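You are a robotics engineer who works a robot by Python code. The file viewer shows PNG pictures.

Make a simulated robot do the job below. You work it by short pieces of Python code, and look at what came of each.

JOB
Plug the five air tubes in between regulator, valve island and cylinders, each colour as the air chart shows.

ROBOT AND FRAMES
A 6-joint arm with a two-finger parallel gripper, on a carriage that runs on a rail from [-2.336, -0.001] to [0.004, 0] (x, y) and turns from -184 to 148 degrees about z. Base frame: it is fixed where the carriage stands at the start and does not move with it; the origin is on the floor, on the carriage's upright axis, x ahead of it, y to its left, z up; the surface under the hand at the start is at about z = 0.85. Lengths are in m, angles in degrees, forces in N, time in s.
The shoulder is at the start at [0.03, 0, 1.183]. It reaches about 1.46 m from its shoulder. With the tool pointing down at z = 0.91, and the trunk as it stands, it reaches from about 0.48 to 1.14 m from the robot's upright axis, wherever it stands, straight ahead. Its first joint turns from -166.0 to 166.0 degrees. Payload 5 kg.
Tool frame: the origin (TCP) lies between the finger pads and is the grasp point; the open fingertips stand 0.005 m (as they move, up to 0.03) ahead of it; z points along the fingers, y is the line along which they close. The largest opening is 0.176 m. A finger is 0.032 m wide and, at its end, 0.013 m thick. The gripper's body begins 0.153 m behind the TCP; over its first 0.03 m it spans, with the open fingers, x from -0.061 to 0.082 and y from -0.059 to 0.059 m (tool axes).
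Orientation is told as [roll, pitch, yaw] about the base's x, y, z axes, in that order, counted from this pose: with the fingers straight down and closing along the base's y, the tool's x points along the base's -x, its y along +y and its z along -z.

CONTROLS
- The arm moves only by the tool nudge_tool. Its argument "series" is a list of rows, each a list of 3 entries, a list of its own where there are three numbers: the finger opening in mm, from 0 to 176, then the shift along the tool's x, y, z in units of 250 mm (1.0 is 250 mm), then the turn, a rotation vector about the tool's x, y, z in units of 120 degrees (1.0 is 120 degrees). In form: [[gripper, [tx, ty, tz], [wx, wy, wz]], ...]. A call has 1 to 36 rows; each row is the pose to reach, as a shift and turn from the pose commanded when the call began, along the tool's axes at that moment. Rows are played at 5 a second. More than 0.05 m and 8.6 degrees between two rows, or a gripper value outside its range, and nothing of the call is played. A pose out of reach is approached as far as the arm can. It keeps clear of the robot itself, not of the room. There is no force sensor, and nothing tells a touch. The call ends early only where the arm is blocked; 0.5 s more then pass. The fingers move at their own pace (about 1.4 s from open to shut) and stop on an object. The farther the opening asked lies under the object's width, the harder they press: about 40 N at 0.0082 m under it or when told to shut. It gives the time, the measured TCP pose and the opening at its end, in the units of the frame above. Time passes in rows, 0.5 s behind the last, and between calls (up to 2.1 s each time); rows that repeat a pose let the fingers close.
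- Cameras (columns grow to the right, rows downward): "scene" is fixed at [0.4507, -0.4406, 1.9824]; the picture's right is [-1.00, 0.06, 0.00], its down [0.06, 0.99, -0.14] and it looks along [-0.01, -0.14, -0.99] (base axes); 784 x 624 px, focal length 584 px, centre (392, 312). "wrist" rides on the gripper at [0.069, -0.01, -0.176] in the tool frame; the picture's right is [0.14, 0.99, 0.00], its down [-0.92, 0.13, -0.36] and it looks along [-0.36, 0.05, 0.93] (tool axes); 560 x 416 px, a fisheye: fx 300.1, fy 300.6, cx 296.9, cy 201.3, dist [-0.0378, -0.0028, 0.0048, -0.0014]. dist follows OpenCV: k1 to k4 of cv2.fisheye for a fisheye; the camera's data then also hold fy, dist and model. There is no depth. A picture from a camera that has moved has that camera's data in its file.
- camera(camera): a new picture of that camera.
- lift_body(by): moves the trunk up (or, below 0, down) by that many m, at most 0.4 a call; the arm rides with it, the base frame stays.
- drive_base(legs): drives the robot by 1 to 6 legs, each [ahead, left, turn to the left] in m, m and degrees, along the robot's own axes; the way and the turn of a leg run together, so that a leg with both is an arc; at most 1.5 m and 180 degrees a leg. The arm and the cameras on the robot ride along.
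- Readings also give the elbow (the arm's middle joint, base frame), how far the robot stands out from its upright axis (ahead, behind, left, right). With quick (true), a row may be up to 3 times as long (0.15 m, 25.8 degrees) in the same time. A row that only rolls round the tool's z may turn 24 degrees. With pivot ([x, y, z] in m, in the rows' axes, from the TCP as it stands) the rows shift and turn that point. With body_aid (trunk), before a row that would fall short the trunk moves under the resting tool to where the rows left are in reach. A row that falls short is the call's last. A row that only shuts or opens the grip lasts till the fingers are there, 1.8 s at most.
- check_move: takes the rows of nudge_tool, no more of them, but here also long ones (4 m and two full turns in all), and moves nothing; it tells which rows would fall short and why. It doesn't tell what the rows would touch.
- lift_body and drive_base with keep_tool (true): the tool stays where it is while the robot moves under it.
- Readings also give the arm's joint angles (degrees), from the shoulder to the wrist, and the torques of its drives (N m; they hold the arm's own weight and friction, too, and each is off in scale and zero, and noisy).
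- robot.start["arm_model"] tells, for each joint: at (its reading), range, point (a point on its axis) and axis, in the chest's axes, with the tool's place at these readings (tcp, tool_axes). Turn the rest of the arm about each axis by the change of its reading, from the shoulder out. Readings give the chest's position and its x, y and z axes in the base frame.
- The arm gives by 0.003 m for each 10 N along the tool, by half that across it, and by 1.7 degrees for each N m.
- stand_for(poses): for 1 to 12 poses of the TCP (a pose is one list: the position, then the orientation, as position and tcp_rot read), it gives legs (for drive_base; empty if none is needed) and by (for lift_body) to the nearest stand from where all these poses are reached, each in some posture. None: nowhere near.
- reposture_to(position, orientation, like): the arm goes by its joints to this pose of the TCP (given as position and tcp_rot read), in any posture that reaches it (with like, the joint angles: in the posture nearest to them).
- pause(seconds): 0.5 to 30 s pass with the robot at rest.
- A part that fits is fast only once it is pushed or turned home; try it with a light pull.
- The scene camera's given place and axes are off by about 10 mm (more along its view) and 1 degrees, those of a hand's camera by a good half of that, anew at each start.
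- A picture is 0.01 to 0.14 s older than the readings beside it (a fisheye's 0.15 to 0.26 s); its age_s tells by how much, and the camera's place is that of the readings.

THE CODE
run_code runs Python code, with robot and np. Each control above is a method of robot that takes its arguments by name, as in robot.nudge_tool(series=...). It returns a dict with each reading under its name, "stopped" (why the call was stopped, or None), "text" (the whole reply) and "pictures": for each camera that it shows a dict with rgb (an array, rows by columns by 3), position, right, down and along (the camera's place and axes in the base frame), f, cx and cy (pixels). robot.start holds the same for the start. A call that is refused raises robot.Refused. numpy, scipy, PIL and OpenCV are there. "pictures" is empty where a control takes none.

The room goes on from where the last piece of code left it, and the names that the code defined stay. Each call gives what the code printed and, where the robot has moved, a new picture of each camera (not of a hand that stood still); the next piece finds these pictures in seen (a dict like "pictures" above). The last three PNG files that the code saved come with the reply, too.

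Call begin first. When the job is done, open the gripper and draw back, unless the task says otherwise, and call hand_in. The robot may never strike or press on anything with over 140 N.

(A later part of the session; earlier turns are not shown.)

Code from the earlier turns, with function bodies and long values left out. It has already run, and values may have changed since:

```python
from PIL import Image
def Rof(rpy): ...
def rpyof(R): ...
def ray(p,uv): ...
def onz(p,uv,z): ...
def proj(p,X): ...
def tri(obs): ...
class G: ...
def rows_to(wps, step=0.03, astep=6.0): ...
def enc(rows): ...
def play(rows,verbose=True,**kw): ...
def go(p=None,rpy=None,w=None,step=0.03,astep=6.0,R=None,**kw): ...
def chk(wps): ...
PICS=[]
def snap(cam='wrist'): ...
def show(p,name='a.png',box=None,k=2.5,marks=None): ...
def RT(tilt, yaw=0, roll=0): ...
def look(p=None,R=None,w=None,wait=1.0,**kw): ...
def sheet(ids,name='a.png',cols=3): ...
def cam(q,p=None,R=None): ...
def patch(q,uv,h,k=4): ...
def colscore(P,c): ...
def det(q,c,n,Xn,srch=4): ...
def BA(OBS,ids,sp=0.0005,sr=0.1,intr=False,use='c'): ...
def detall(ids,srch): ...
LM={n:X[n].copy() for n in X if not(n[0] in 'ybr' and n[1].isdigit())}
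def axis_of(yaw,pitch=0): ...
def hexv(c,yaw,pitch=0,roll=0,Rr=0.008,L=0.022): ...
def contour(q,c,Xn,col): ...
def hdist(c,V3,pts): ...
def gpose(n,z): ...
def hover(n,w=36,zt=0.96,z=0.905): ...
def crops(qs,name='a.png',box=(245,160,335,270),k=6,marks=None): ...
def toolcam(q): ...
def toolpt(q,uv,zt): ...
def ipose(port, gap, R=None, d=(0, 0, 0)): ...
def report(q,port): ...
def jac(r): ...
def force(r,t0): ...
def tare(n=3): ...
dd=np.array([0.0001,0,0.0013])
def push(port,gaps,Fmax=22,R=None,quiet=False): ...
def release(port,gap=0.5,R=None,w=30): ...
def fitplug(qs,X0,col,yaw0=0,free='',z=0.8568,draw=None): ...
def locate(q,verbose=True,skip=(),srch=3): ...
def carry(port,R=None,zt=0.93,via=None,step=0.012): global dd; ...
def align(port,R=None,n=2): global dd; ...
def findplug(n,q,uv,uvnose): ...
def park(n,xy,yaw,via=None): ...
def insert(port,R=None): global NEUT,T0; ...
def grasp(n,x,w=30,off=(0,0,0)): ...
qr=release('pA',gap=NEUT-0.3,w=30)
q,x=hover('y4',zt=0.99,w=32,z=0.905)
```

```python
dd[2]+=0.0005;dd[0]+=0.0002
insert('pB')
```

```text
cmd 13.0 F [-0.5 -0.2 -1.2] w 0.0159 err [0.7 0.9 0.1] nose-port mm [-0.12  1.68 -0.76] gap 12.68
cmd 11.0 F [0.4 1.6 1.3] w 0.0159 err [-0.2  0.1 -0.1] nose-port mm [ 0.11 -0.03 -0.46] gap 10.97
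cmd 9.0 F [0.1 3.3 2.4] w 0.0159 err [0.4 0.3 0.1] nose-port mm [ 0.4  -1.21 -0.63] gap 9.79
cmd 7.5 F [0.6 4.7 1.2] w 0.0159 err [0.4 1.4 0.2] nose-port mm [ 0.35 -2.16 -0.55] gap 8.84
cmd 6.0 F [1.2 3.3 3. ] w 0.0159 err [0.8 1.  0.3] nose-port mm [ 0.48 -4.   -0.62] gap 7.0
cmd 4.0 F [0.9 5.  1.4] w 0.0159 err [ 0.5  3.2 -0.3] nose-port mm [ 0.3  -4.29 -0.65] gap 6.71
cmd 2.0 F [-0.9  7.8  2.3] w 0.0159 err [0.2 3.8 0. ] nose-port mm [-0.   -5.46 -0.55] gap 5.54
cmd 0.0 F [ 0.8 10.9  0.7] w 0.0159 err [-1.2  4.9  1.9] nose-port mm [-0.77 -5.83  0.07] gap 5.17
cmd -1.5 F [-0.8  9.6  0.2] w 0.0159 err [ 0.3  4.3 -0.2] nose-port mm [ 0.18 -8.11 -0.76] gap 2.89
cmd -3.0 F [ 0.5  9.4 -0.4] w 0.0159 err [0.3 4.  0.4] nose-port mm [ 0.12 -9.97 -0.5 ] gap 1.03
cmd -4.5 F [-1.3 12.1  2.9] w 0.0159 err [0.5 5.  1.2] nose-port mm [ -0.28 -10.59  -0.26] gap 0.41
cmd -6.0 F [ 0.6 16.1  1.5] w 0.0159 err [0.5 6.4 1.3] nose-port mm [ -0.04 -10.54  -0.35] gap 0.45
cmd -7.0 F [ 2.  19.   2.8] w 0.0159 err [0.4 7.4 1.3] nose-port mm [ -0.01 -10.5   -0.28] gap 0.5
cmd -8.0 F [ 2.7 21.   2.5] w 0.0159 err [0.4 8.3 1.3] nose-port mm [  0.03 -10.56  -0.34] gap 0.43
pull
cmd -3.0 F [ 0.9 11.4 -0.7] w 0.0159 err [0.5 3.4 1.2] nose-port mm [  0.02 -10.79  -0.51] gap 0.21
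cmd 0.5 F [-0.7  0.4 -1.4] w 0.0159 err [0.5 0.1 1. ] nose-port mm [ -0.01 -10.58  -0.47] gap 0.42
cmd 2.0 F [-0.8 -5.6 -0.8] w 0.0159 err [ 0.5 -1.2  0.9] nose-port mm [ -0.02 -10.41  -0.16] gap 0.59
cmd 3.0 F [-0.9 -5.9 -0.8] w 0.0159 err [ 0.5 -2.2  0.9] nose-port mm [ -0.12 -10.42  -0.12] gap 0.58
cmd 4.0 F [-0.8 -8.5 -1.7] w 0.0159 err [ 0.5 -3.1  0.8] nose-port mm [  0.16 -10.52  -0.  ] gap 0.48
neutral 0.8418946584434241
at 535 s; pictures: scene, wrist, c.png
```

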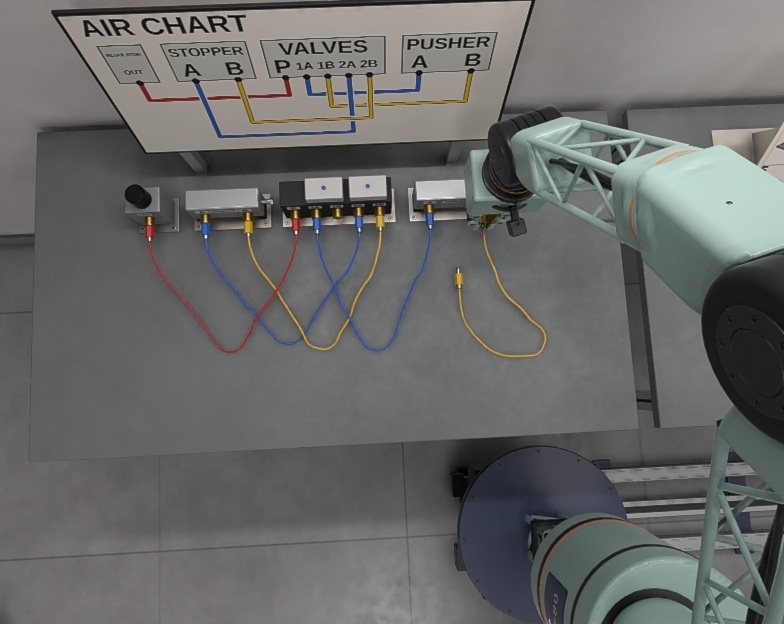

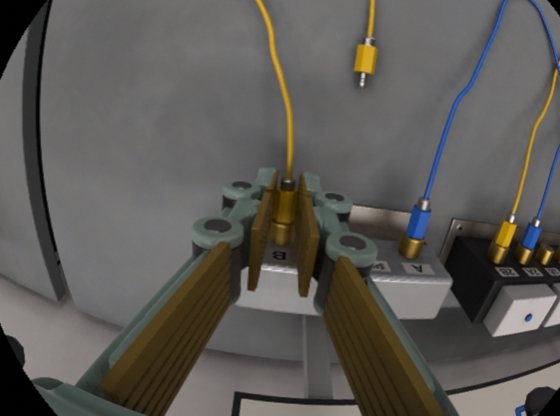

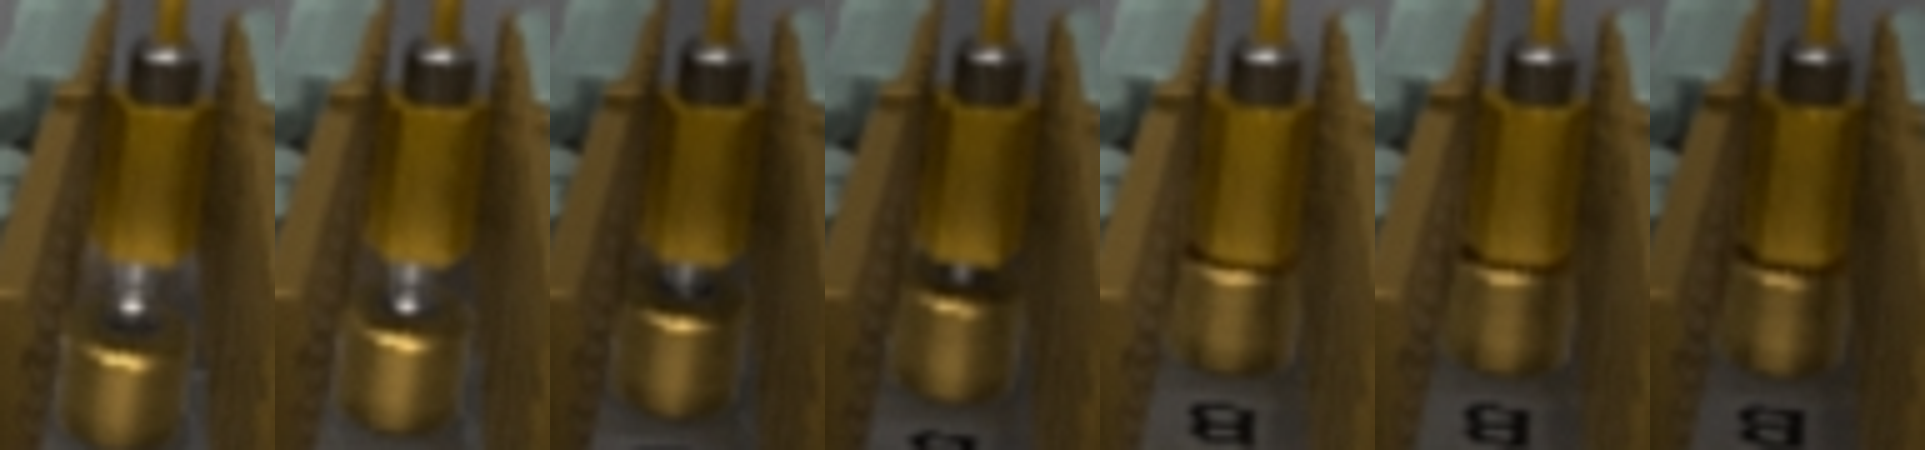

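```python
ql=PICS[-1]
LM.pop('pB')
qr=release('pB',gap=NEUT-0.3,w=30);show(qr,'c.png',box=(200,140,380,300),k=4)
findplug('y3',ql,(366,59),(362,82))
q,x=hover('y3',zt=0.99,w=32,z=0.905)
```

```text
277 cmd [ 0.2385 -0.7466  0.9497] err [ 0.8 -0.7  2.3] [0.1 0.1 0.1] w 0.0304 J [74.3, 41.5, 0.0, 102.7, -0.2, 36.0, 15.6] ch 1.1824
y3 [ 0.2848 -0.6427  0.8568] -0.8246242968937596 -> (0.28418025431908983, -0.6421855163158285, -0.06812868735378412) 1.3516498855880323
278 cmd [ 0.2842 -0.6352  0.905 ] err [ 1.7 -0.9  1.1] [ 0.2   0.1  -0.13] w 0.0317 J [68.0, 40.1, 0.0, 115.7, -0.3, 24.3, 22.5] ch 1.1824
y3 was (0.28418025431908983, -0.6421855163158285, -0.06812868735378412) fit [ 283.9222 -642.528   856.8      -0.0272] 0.25570452448700953
at 544 s; pictures: scene, wrist, c.png, b.png, a.png
```

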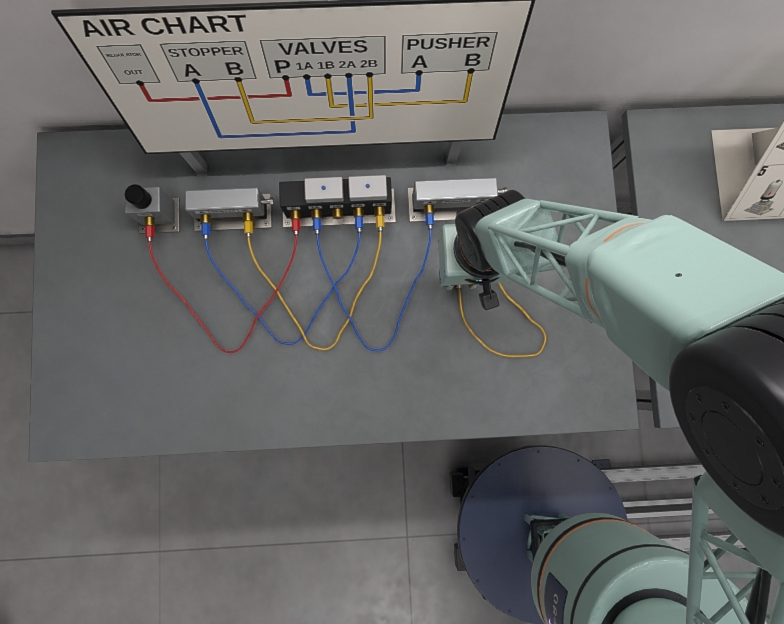

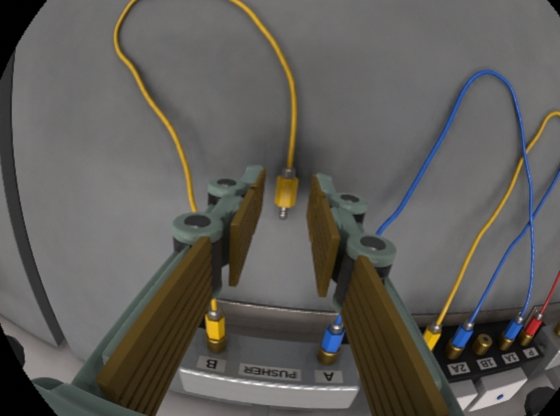

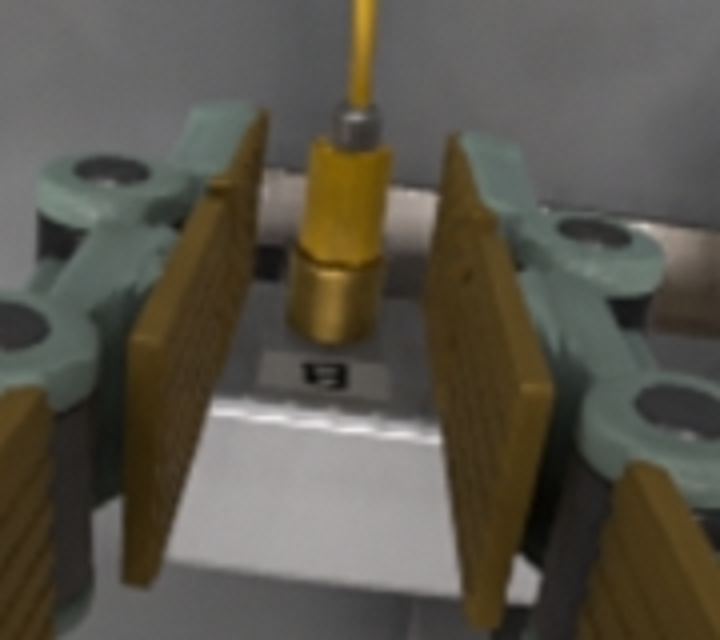

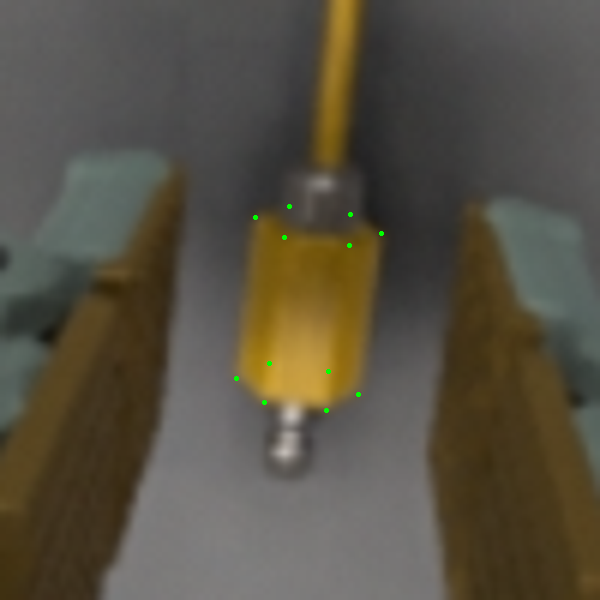

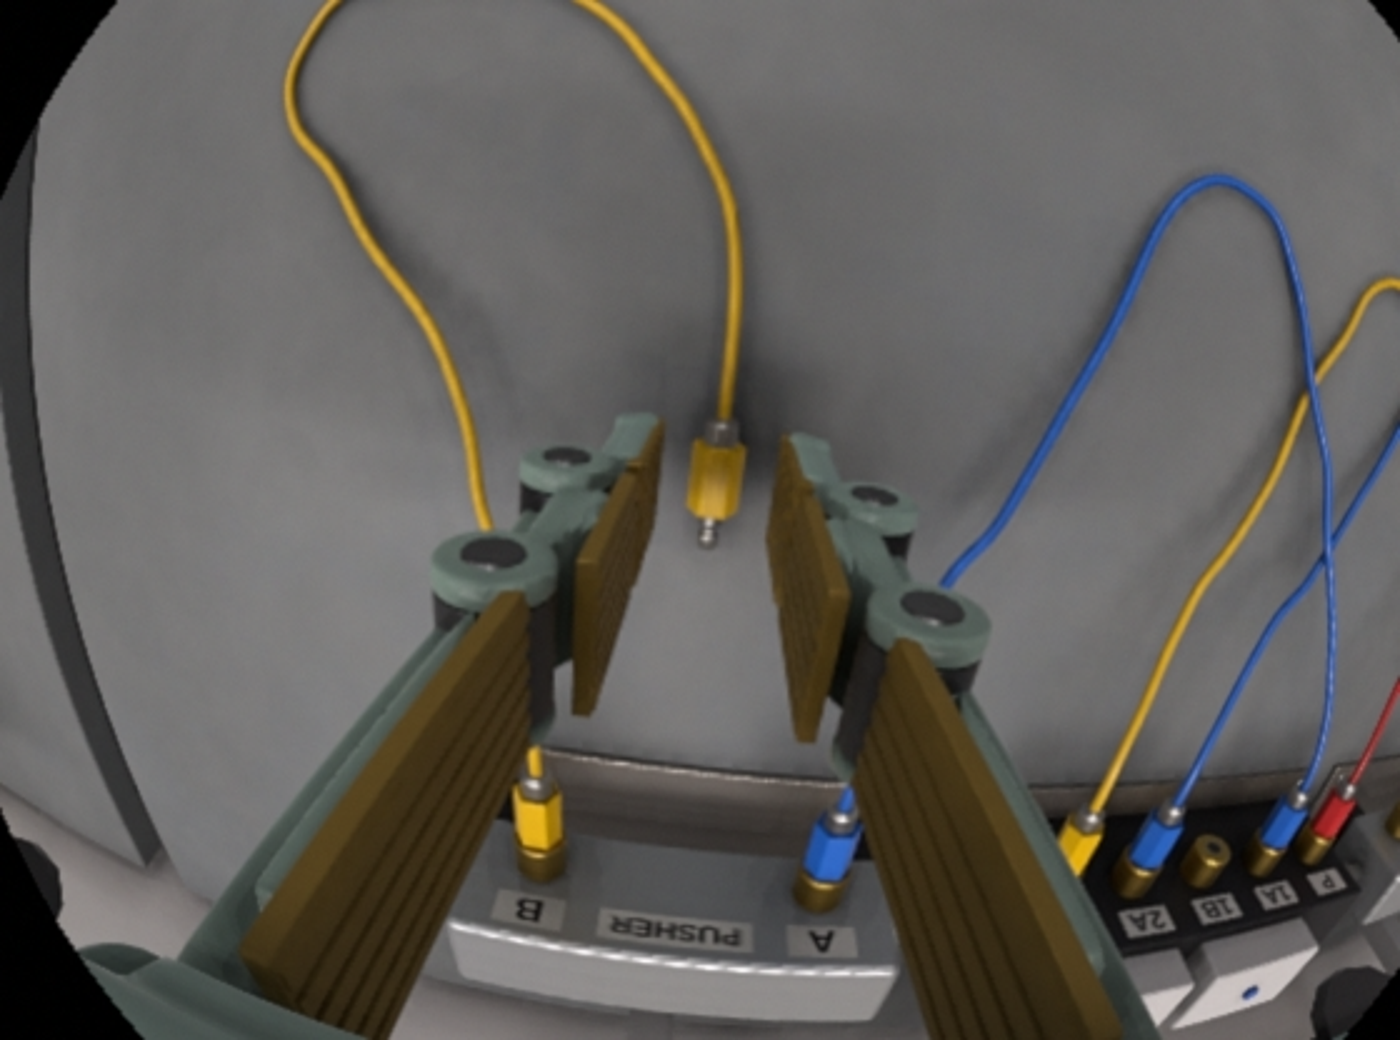

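```python
grasp('y3',x,w=30)
q=carry('1B',zt=0.97,via=[[0.48,-0.68,0.97]],step=0.012)
```

```text
279 cmd [ 0.2839 -0.6355  0.8765] err [ 0.1 -0.2  3.4] [ 0.3  -0.   -0.17] w 0.0296 J [68.2, 42.3, 0.0, 116.1, -0.1, 21.8, 22.1] ch 1.1824
F [0.3 0.7 1.8]
280 cmd [ 0.2839 -0.6355  0.8765] err [0.2 0.3 1.1] [ 0.2  -0.   -0.17] w 0.016 J [68.2, 42.4, 0.0, 116.1, -0.1, 21.6, 22.1] ch 1.1824
locate {'1B': 0.2}
 true-cmd mm [-0.81 -0.39 -0.34] deg [ 0.11  0.02 -0.14]
F [ 0.  -0.1 -0.2]
281 cmd [ 0.2839 -0.6355  0.8965] err [ 1.1 -0.9  1.5] [ 0.1  -0.   -0.27] w 0.016 J [68.1, 40.8, 0.0, 115.9, 0.0, 23.4, 22.1] ch 1.1824
H [-0.0068  0.      0.0197] meas z 0.8763900000000001
282 cmd [ 0.514  -0.7267  0.9193] err [0.1 0.2 0.9] [-0.2  0.3  0.2] w 0.016 J [56.2, 49.5, 0.0, 88.1, -0.3, 42.4, 33.7] ch 1.1824
locate {'dot1': 0.2, '1B': 0.5}
 true-cmd mm [ 0.53  0.01 -0.39] deg [-0.1   0.13  0.09]
nose-port mm [0.61 8.98 0.16] gap 19.98
283 cmd [ 0.5135 -0.7267  0.9192] err [0.6 0.1 1. ] [-0.2  0.3  0.2] w 0.016 J [56.2, 49.5, 0.0, 88.1, -0.3, 42.4, 33.7] ch 1.1824
locate {'dot1': 0.2, '1B': 0.6}
 true-cmd mm [ 1.01 -0.05 -0.31] deg [-0.1   0.13  0.09]
nose-port mm [0.61 8.92 0.11] gap 19.92
284 cmd [ 0.513  -0.7267  0.9191] err [-0.  -0.6  1.5] [-0.2  0.3  0.2] w 0.016 J [56.3, 49.5, 0.0, 88.2, -0.3, 42.3, 33.6] ch 1.1824
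locate {'dot1': 0.2, '1B': 0.7}
 true-cmd mm [ 0.44 -0.12 -0.34] deg [-0.09  0.13  0.09]
nose-port mm [-0.45  8.85 -0.01] gap 19.85
at 564 s; pictures: scene, wrist, a.png, c.png
```

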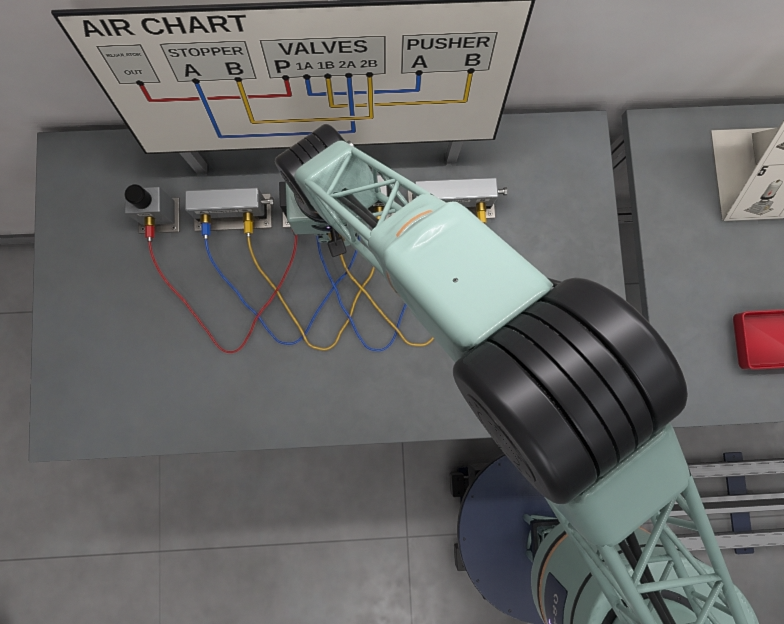

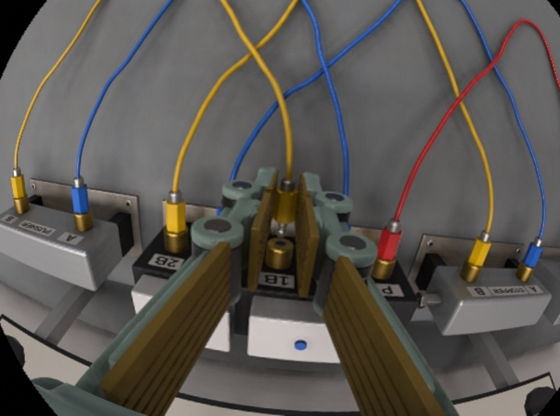

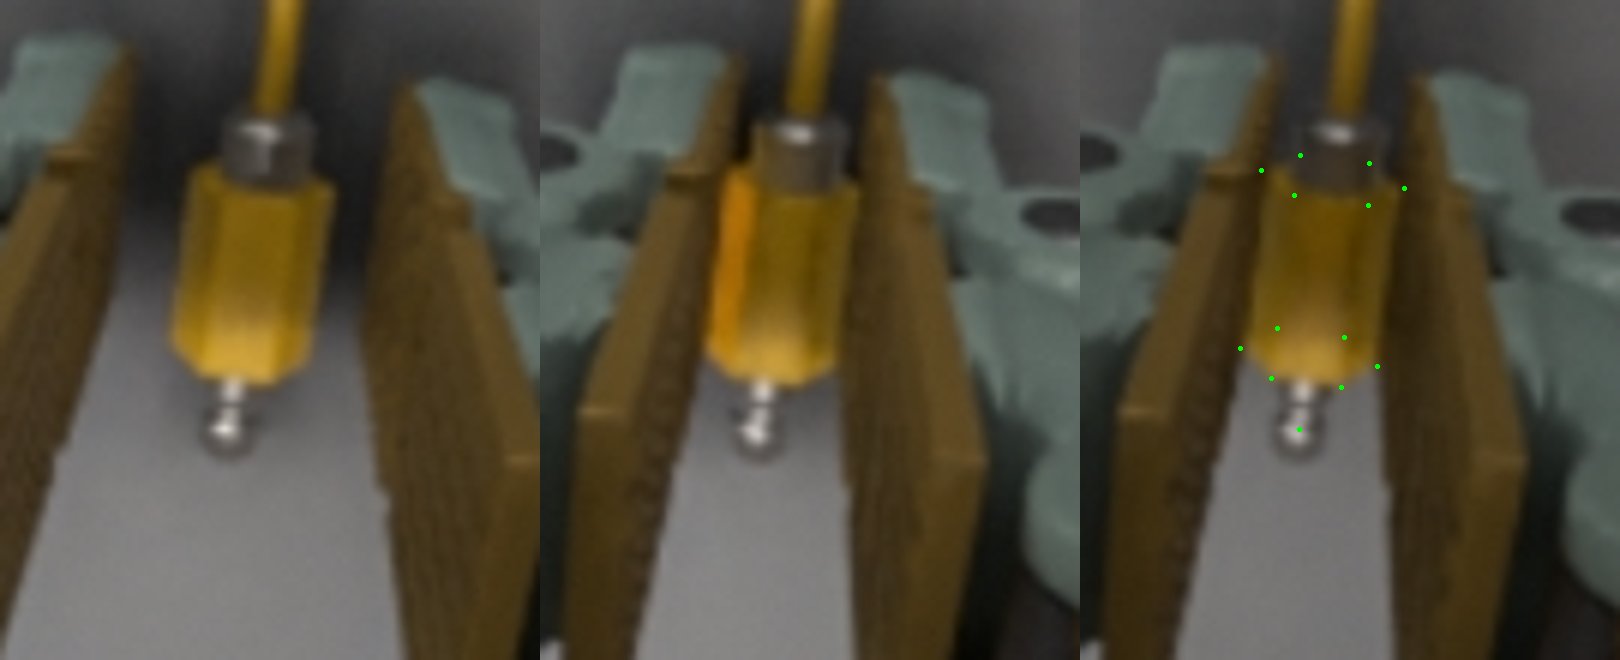

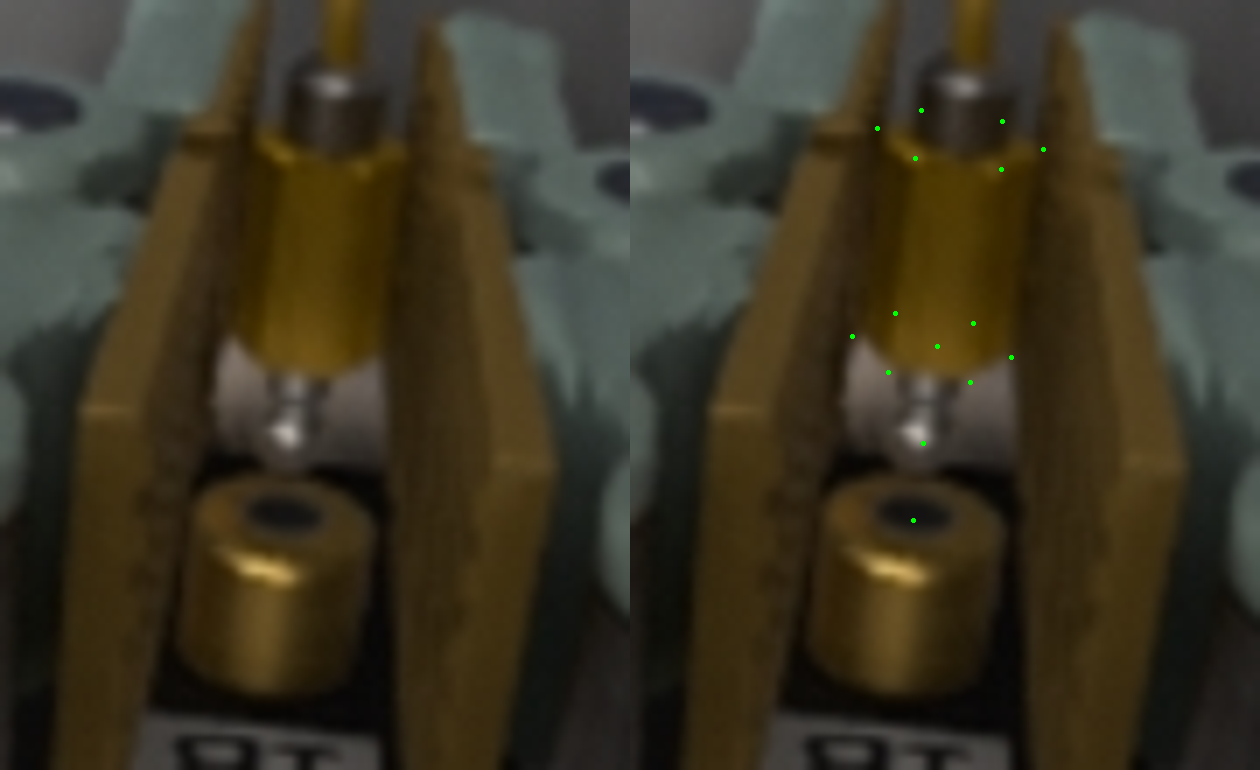

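```python
dd[2]+=0.0004;dd[0]+=0.0002
insert('1B')
```

```text
cmd 13.0 F [0.  0.  0.8] w 0.016 err [ 0.1  0.3 -1. ] nose-port mm [0.03 2.24 0.15] gap 13.24
cmd 11.0 F [-2.9  1.6  0.7] w 0.016 err [ 0.6 -0.1 -0. ] nose-port mm [0.14 0.08 0.57] gap 11.08
cmd 9.0 F [-1.2  2.9  1.5] w 0.016 err [-0.1  1.9 -0.2] nose-port mm [ 0.04 -0.88  0.48] gap 10.12
cmd 7.5 F [0.  2.9 2.6] w 0.016 err [ 0.1 -0.2  0.2] nose-port mm [-0.01 -3.12  0.36] gap 7.88
cmd 6.0 F [0.5 3.7 1. ] w 0.016 err [-0.8  1.4  0.3] nose-port mm [-0.07 -3.86  0.49] gap 7.14
cmd 4.0 F [0.7 7.  3.3] w 0.016 err [-0.3  1.7  0.1] nose-port mm [-0.02 -5.42  0.12] gap 5.58
cmd 2.0 F [ 0.7 10.   1.2] w 0.016 err [-0.1  2.8  0.2] nose-port mm [-0.09 -5.76  0.47] gap 5.24
cmd 0.0 F [-1.7  9.1  3.1] w 0.016 err [ 0.4  2.8 -0.2] nose-port mm [ 0.08 -8.39  0.66] gap 2.61
cmd -1.5 F [-0.6  9.3  2.6] w 0.016 err [ 0.6  3.8 -0. ] nose-port mm [ 0.11 -8.93  0.86] gap 2.07
cmd -3.0 F [ 0.  12.   2.5] w 0.016 err [0.1 3.1 1.1] nose-port mm [ -0.1  -10.03   1.01] gap 0.97
cmd -4.5 F [ 0.  14.7  3.1] w 0.016 err [0.1 4.6 1.1] nose-port mm [ -0.1  -10.05   1.  ] gap 0.95
cmd -6.0 F [-1.7 19.8  2.7] w 0.016 err [0.1 6.  1.2] nose-port mm [-0.05 -9.99  1.04] gap 1.01
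cmd -7.0 F [-1.4 19.9  3.3] w 0.016 err [0.1 7.  1.2] nose-port mm [-0.07 -9.99  1.03] gap 1.01
cmd -8.0 F [-1.3 22.3  2.9] w 0.016 err [0.2 8.  1.2] nose-port mm [ -0.03 -10.04   1.02] gap 0.96
pull
cmd -3.0 F [-0.1 12.   0.3] w 0.016 err [0.1 3.1 1.1] nose-port mm [ -0.07 -10.     0.99] gap 1.0
cmd 0.5 F [-0.3 -0.4 -0.7] w 0.016 err [-0.  -0.2  0.9] nose-port mm [  0.02 -10.17   0.78] gap 0.83
cmd 2.0 F [-0.5 -3.1 -0.7] w 0.016 err [-0.  -1.7  0.9] nose-port mm [ 0.03 -9.74  1.09] gap 1.26
cmd 3.0 F [-0.6 -5.8 -0.2] w 0.016 err [-0.  -2.6  0.8] nose-port mm [-0.11 -9.92  0.93] gap 1.08
cmd 4.0 F [-1.  -8.6 -0.3] w 0.016 err [-0.  -3.5  0.7] nose-port mm [ 0.01 -9.91  0.94] gap 1.09
neutral 0.8129986023633342
at 585 s; pictures: scene, wrist, c.png
```

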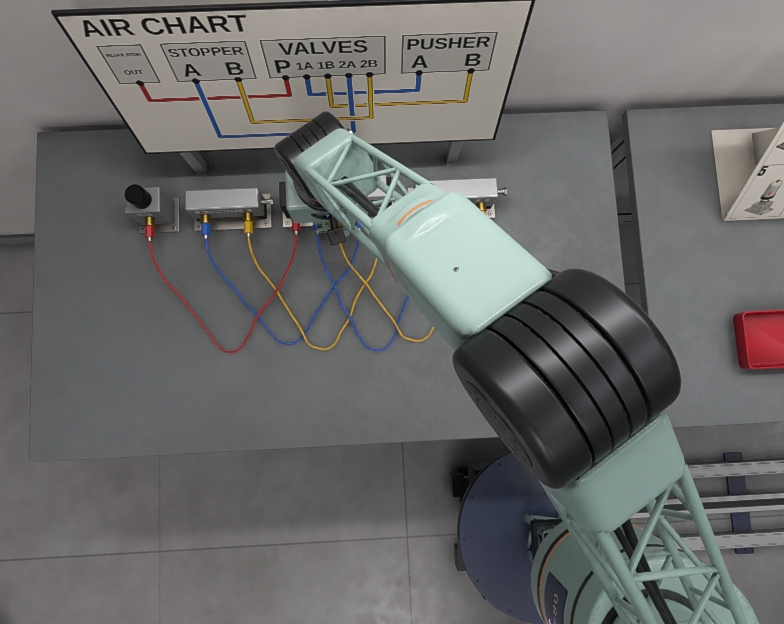

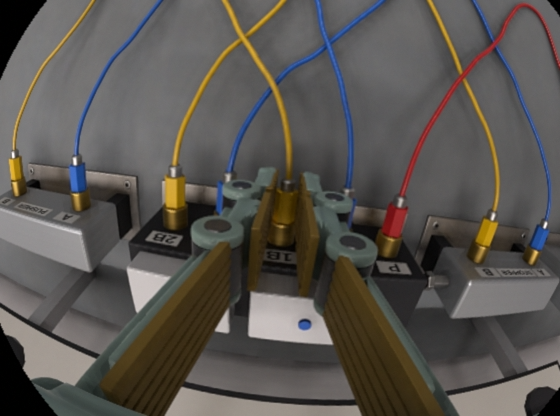

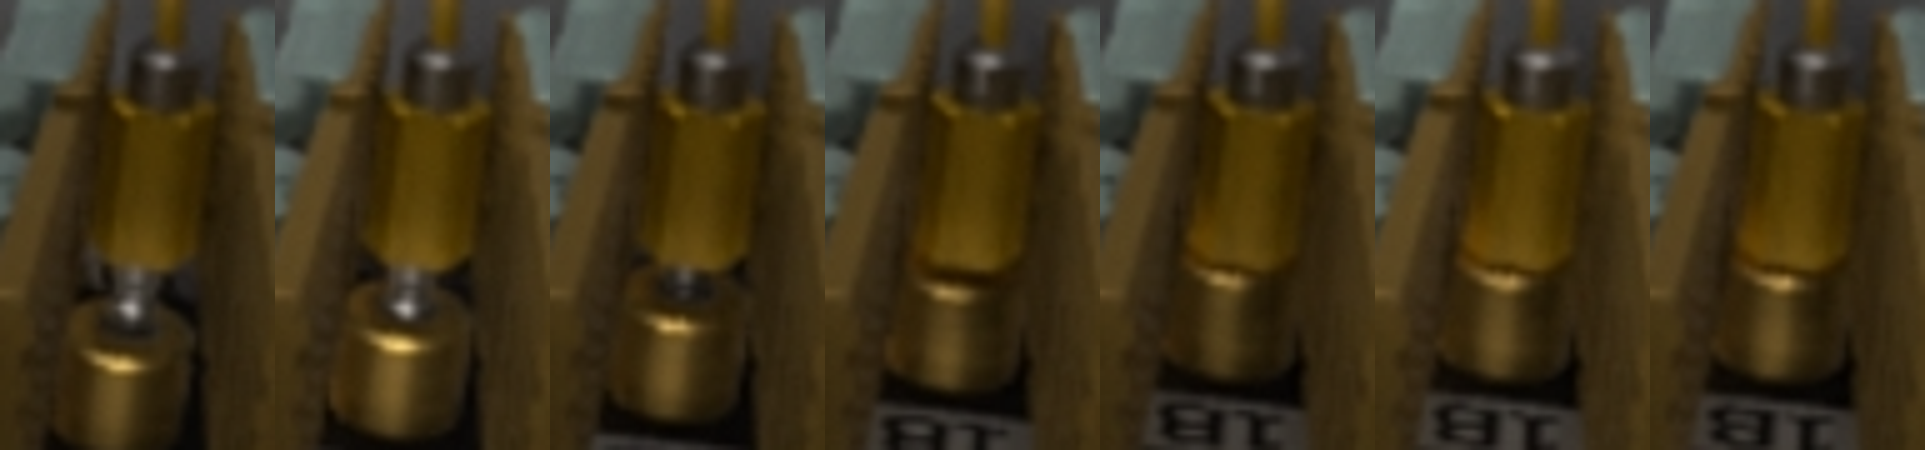

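```python
qr=release('1B',gap=NEUT-0.3,w=26)
go(w=140,verbose=False)
I=[look([0.30,-0.755,0.985],RT(0)),look([0.52,-0.755,0.985],RT(0)),look([0.78,-0.755,0.985],RT(0,0,-8))]
ims=[np.array(show(q,None,(130,130,450,270),4.5))[::-1,::-1] for q in I]
Image.fromarray(np.vstack(ims)).save('a.png')
go([0.70,-0.68,1.08],R=RT(0),verbose=False)
go([0.12,-0.66,1.19],w=176)
robot.pause(seconds=3)
sc=snap('scene');show(sc,'b.png',box=(90,0,540,380),k=3.2)
```

```text
304 cmd [ 0.5136 -0.7462  0.9495] err [ 0.3 -0.4  1.6] [-0.1  0.2  0.1] w 0.0262 J [57.0, 48.9, 0.0, 84.8, -0.3, 46.4, 33.0] ch 1.1828
305 cmd [ 0.3   -0.755  0.985] err [ 0.6 -2.4  0.8] [-0.2  0.1 -0.1] w 0.1404 J [70.2, 40.9, 0.0, 98.0, -0.4, 41.1, 20.2] ch 1.1828
306 cmd [ 0.52  -0.755  0.985] err [ 0.9 -0.3  0.8] [-0.1  0.  -0.1] w 0.1404 J [56.9, 47.7, 0.0, 82.2, -0.2, 50.1, 33.3] ch 1.1828
307 cmd [ 0.78  -0.755  0.985] err [-0.8 -1.8  2. ] [-0.1 -0.1  0. ] w 0.1404 J [47.1, 59.9, 0.0, 54.5, 6.7, 60.1, 39.8] ch 1.1828
t 605.8 cmd [ 0.12 -0.66  1.19] err mm [-0.6  1.5  2.7] ang [ 0.1 -0.5  0.2] w 0.1758 tq [-1.19, -42.12, 1.43, -18.19, 0.76, -0.02, -0.05]
at 609 s; pictures: scene, wrist, a.png, b.png
```

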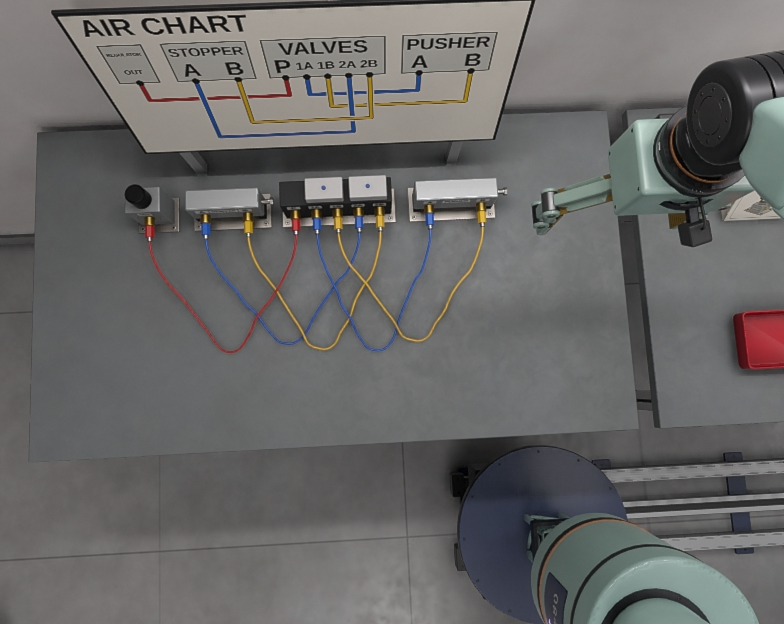

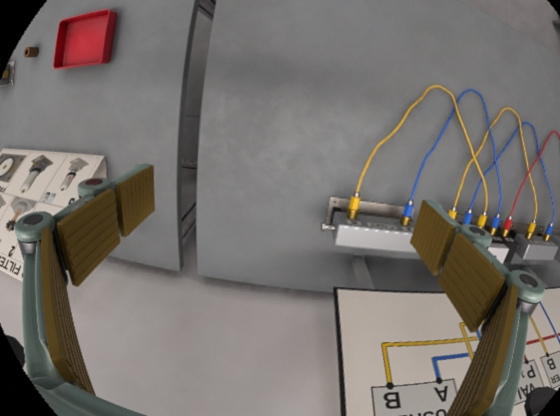

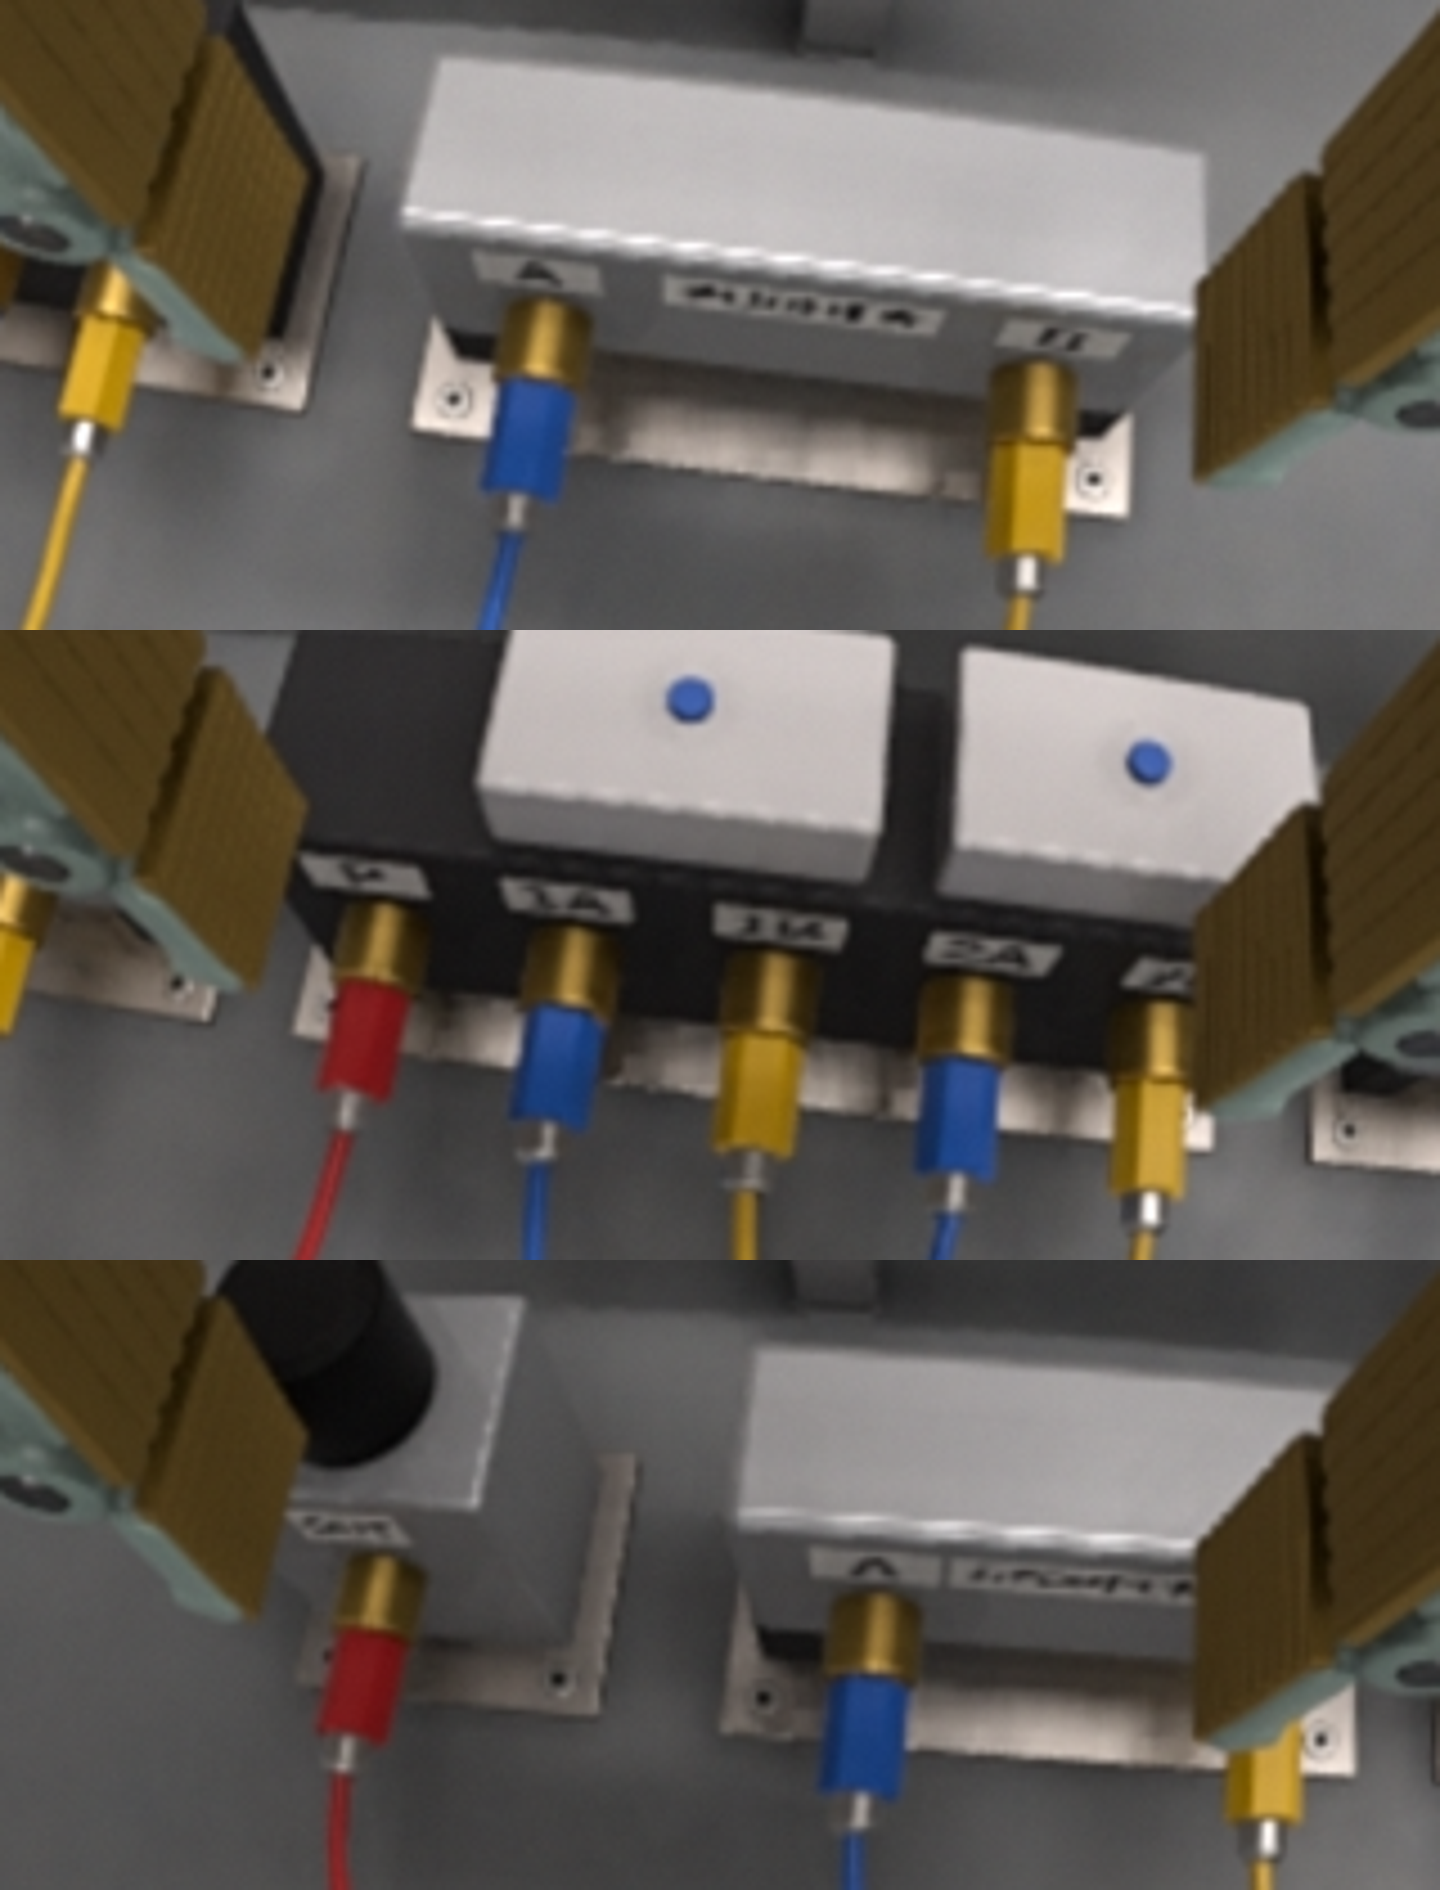

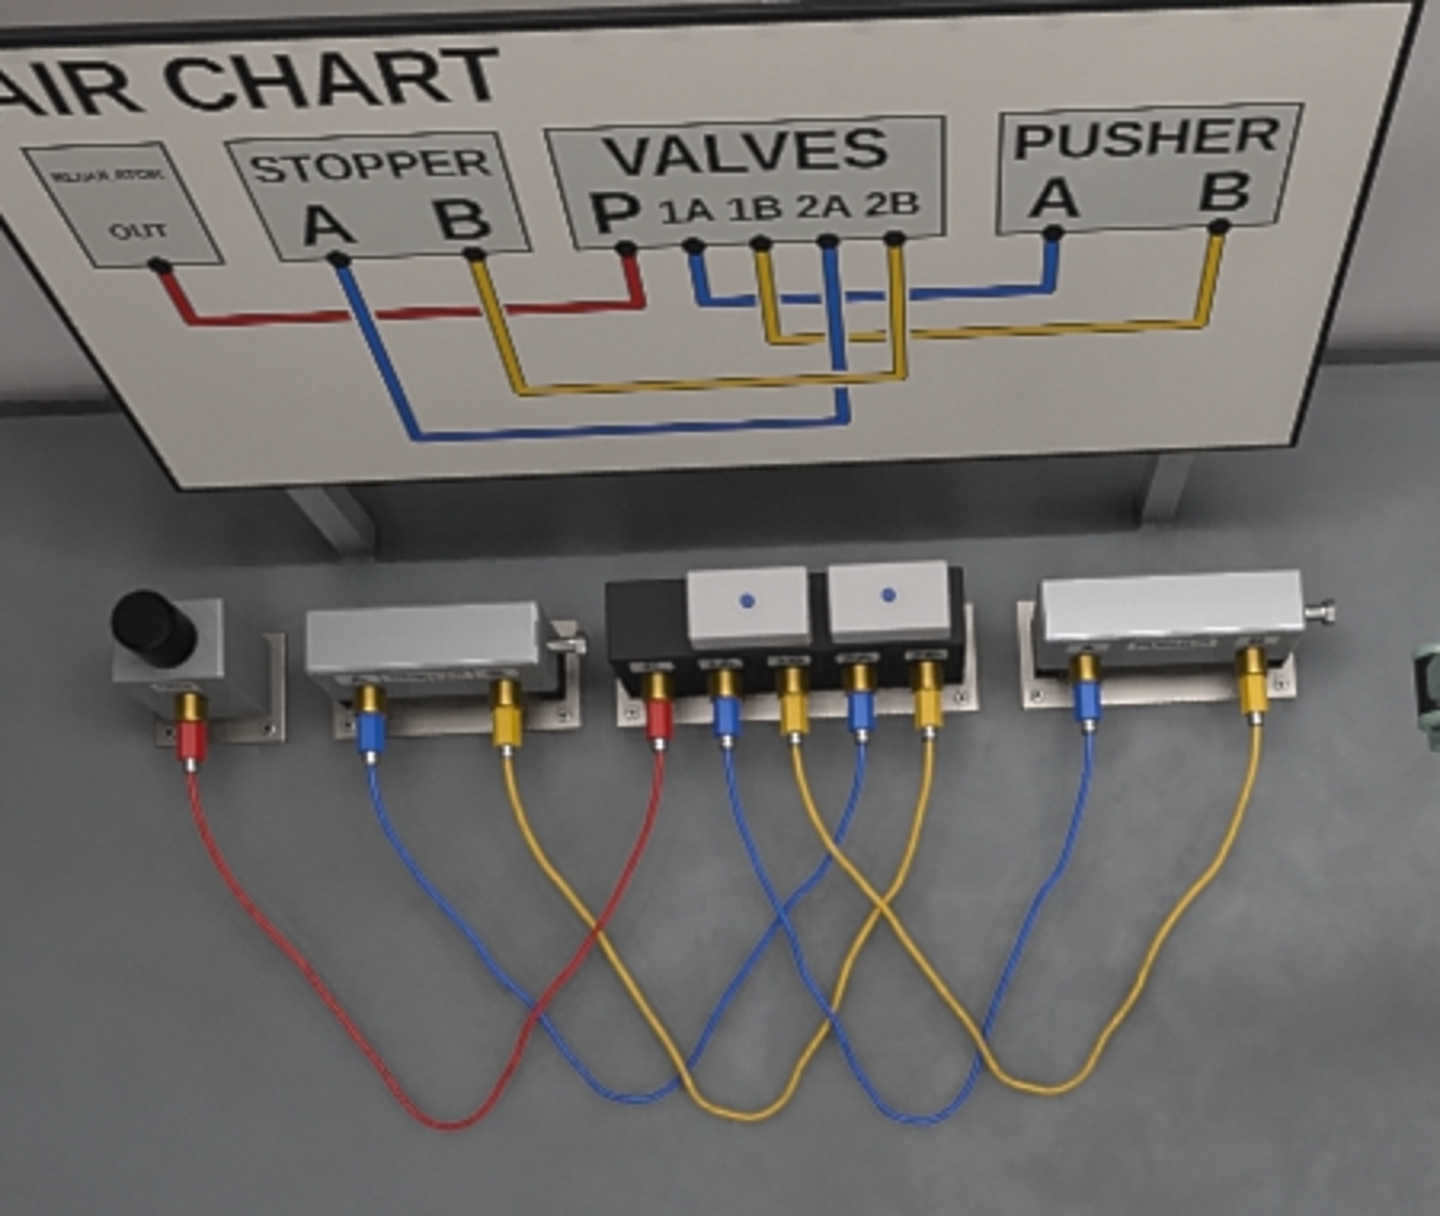

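Request:
hand_in()

```text
Handed in.
```

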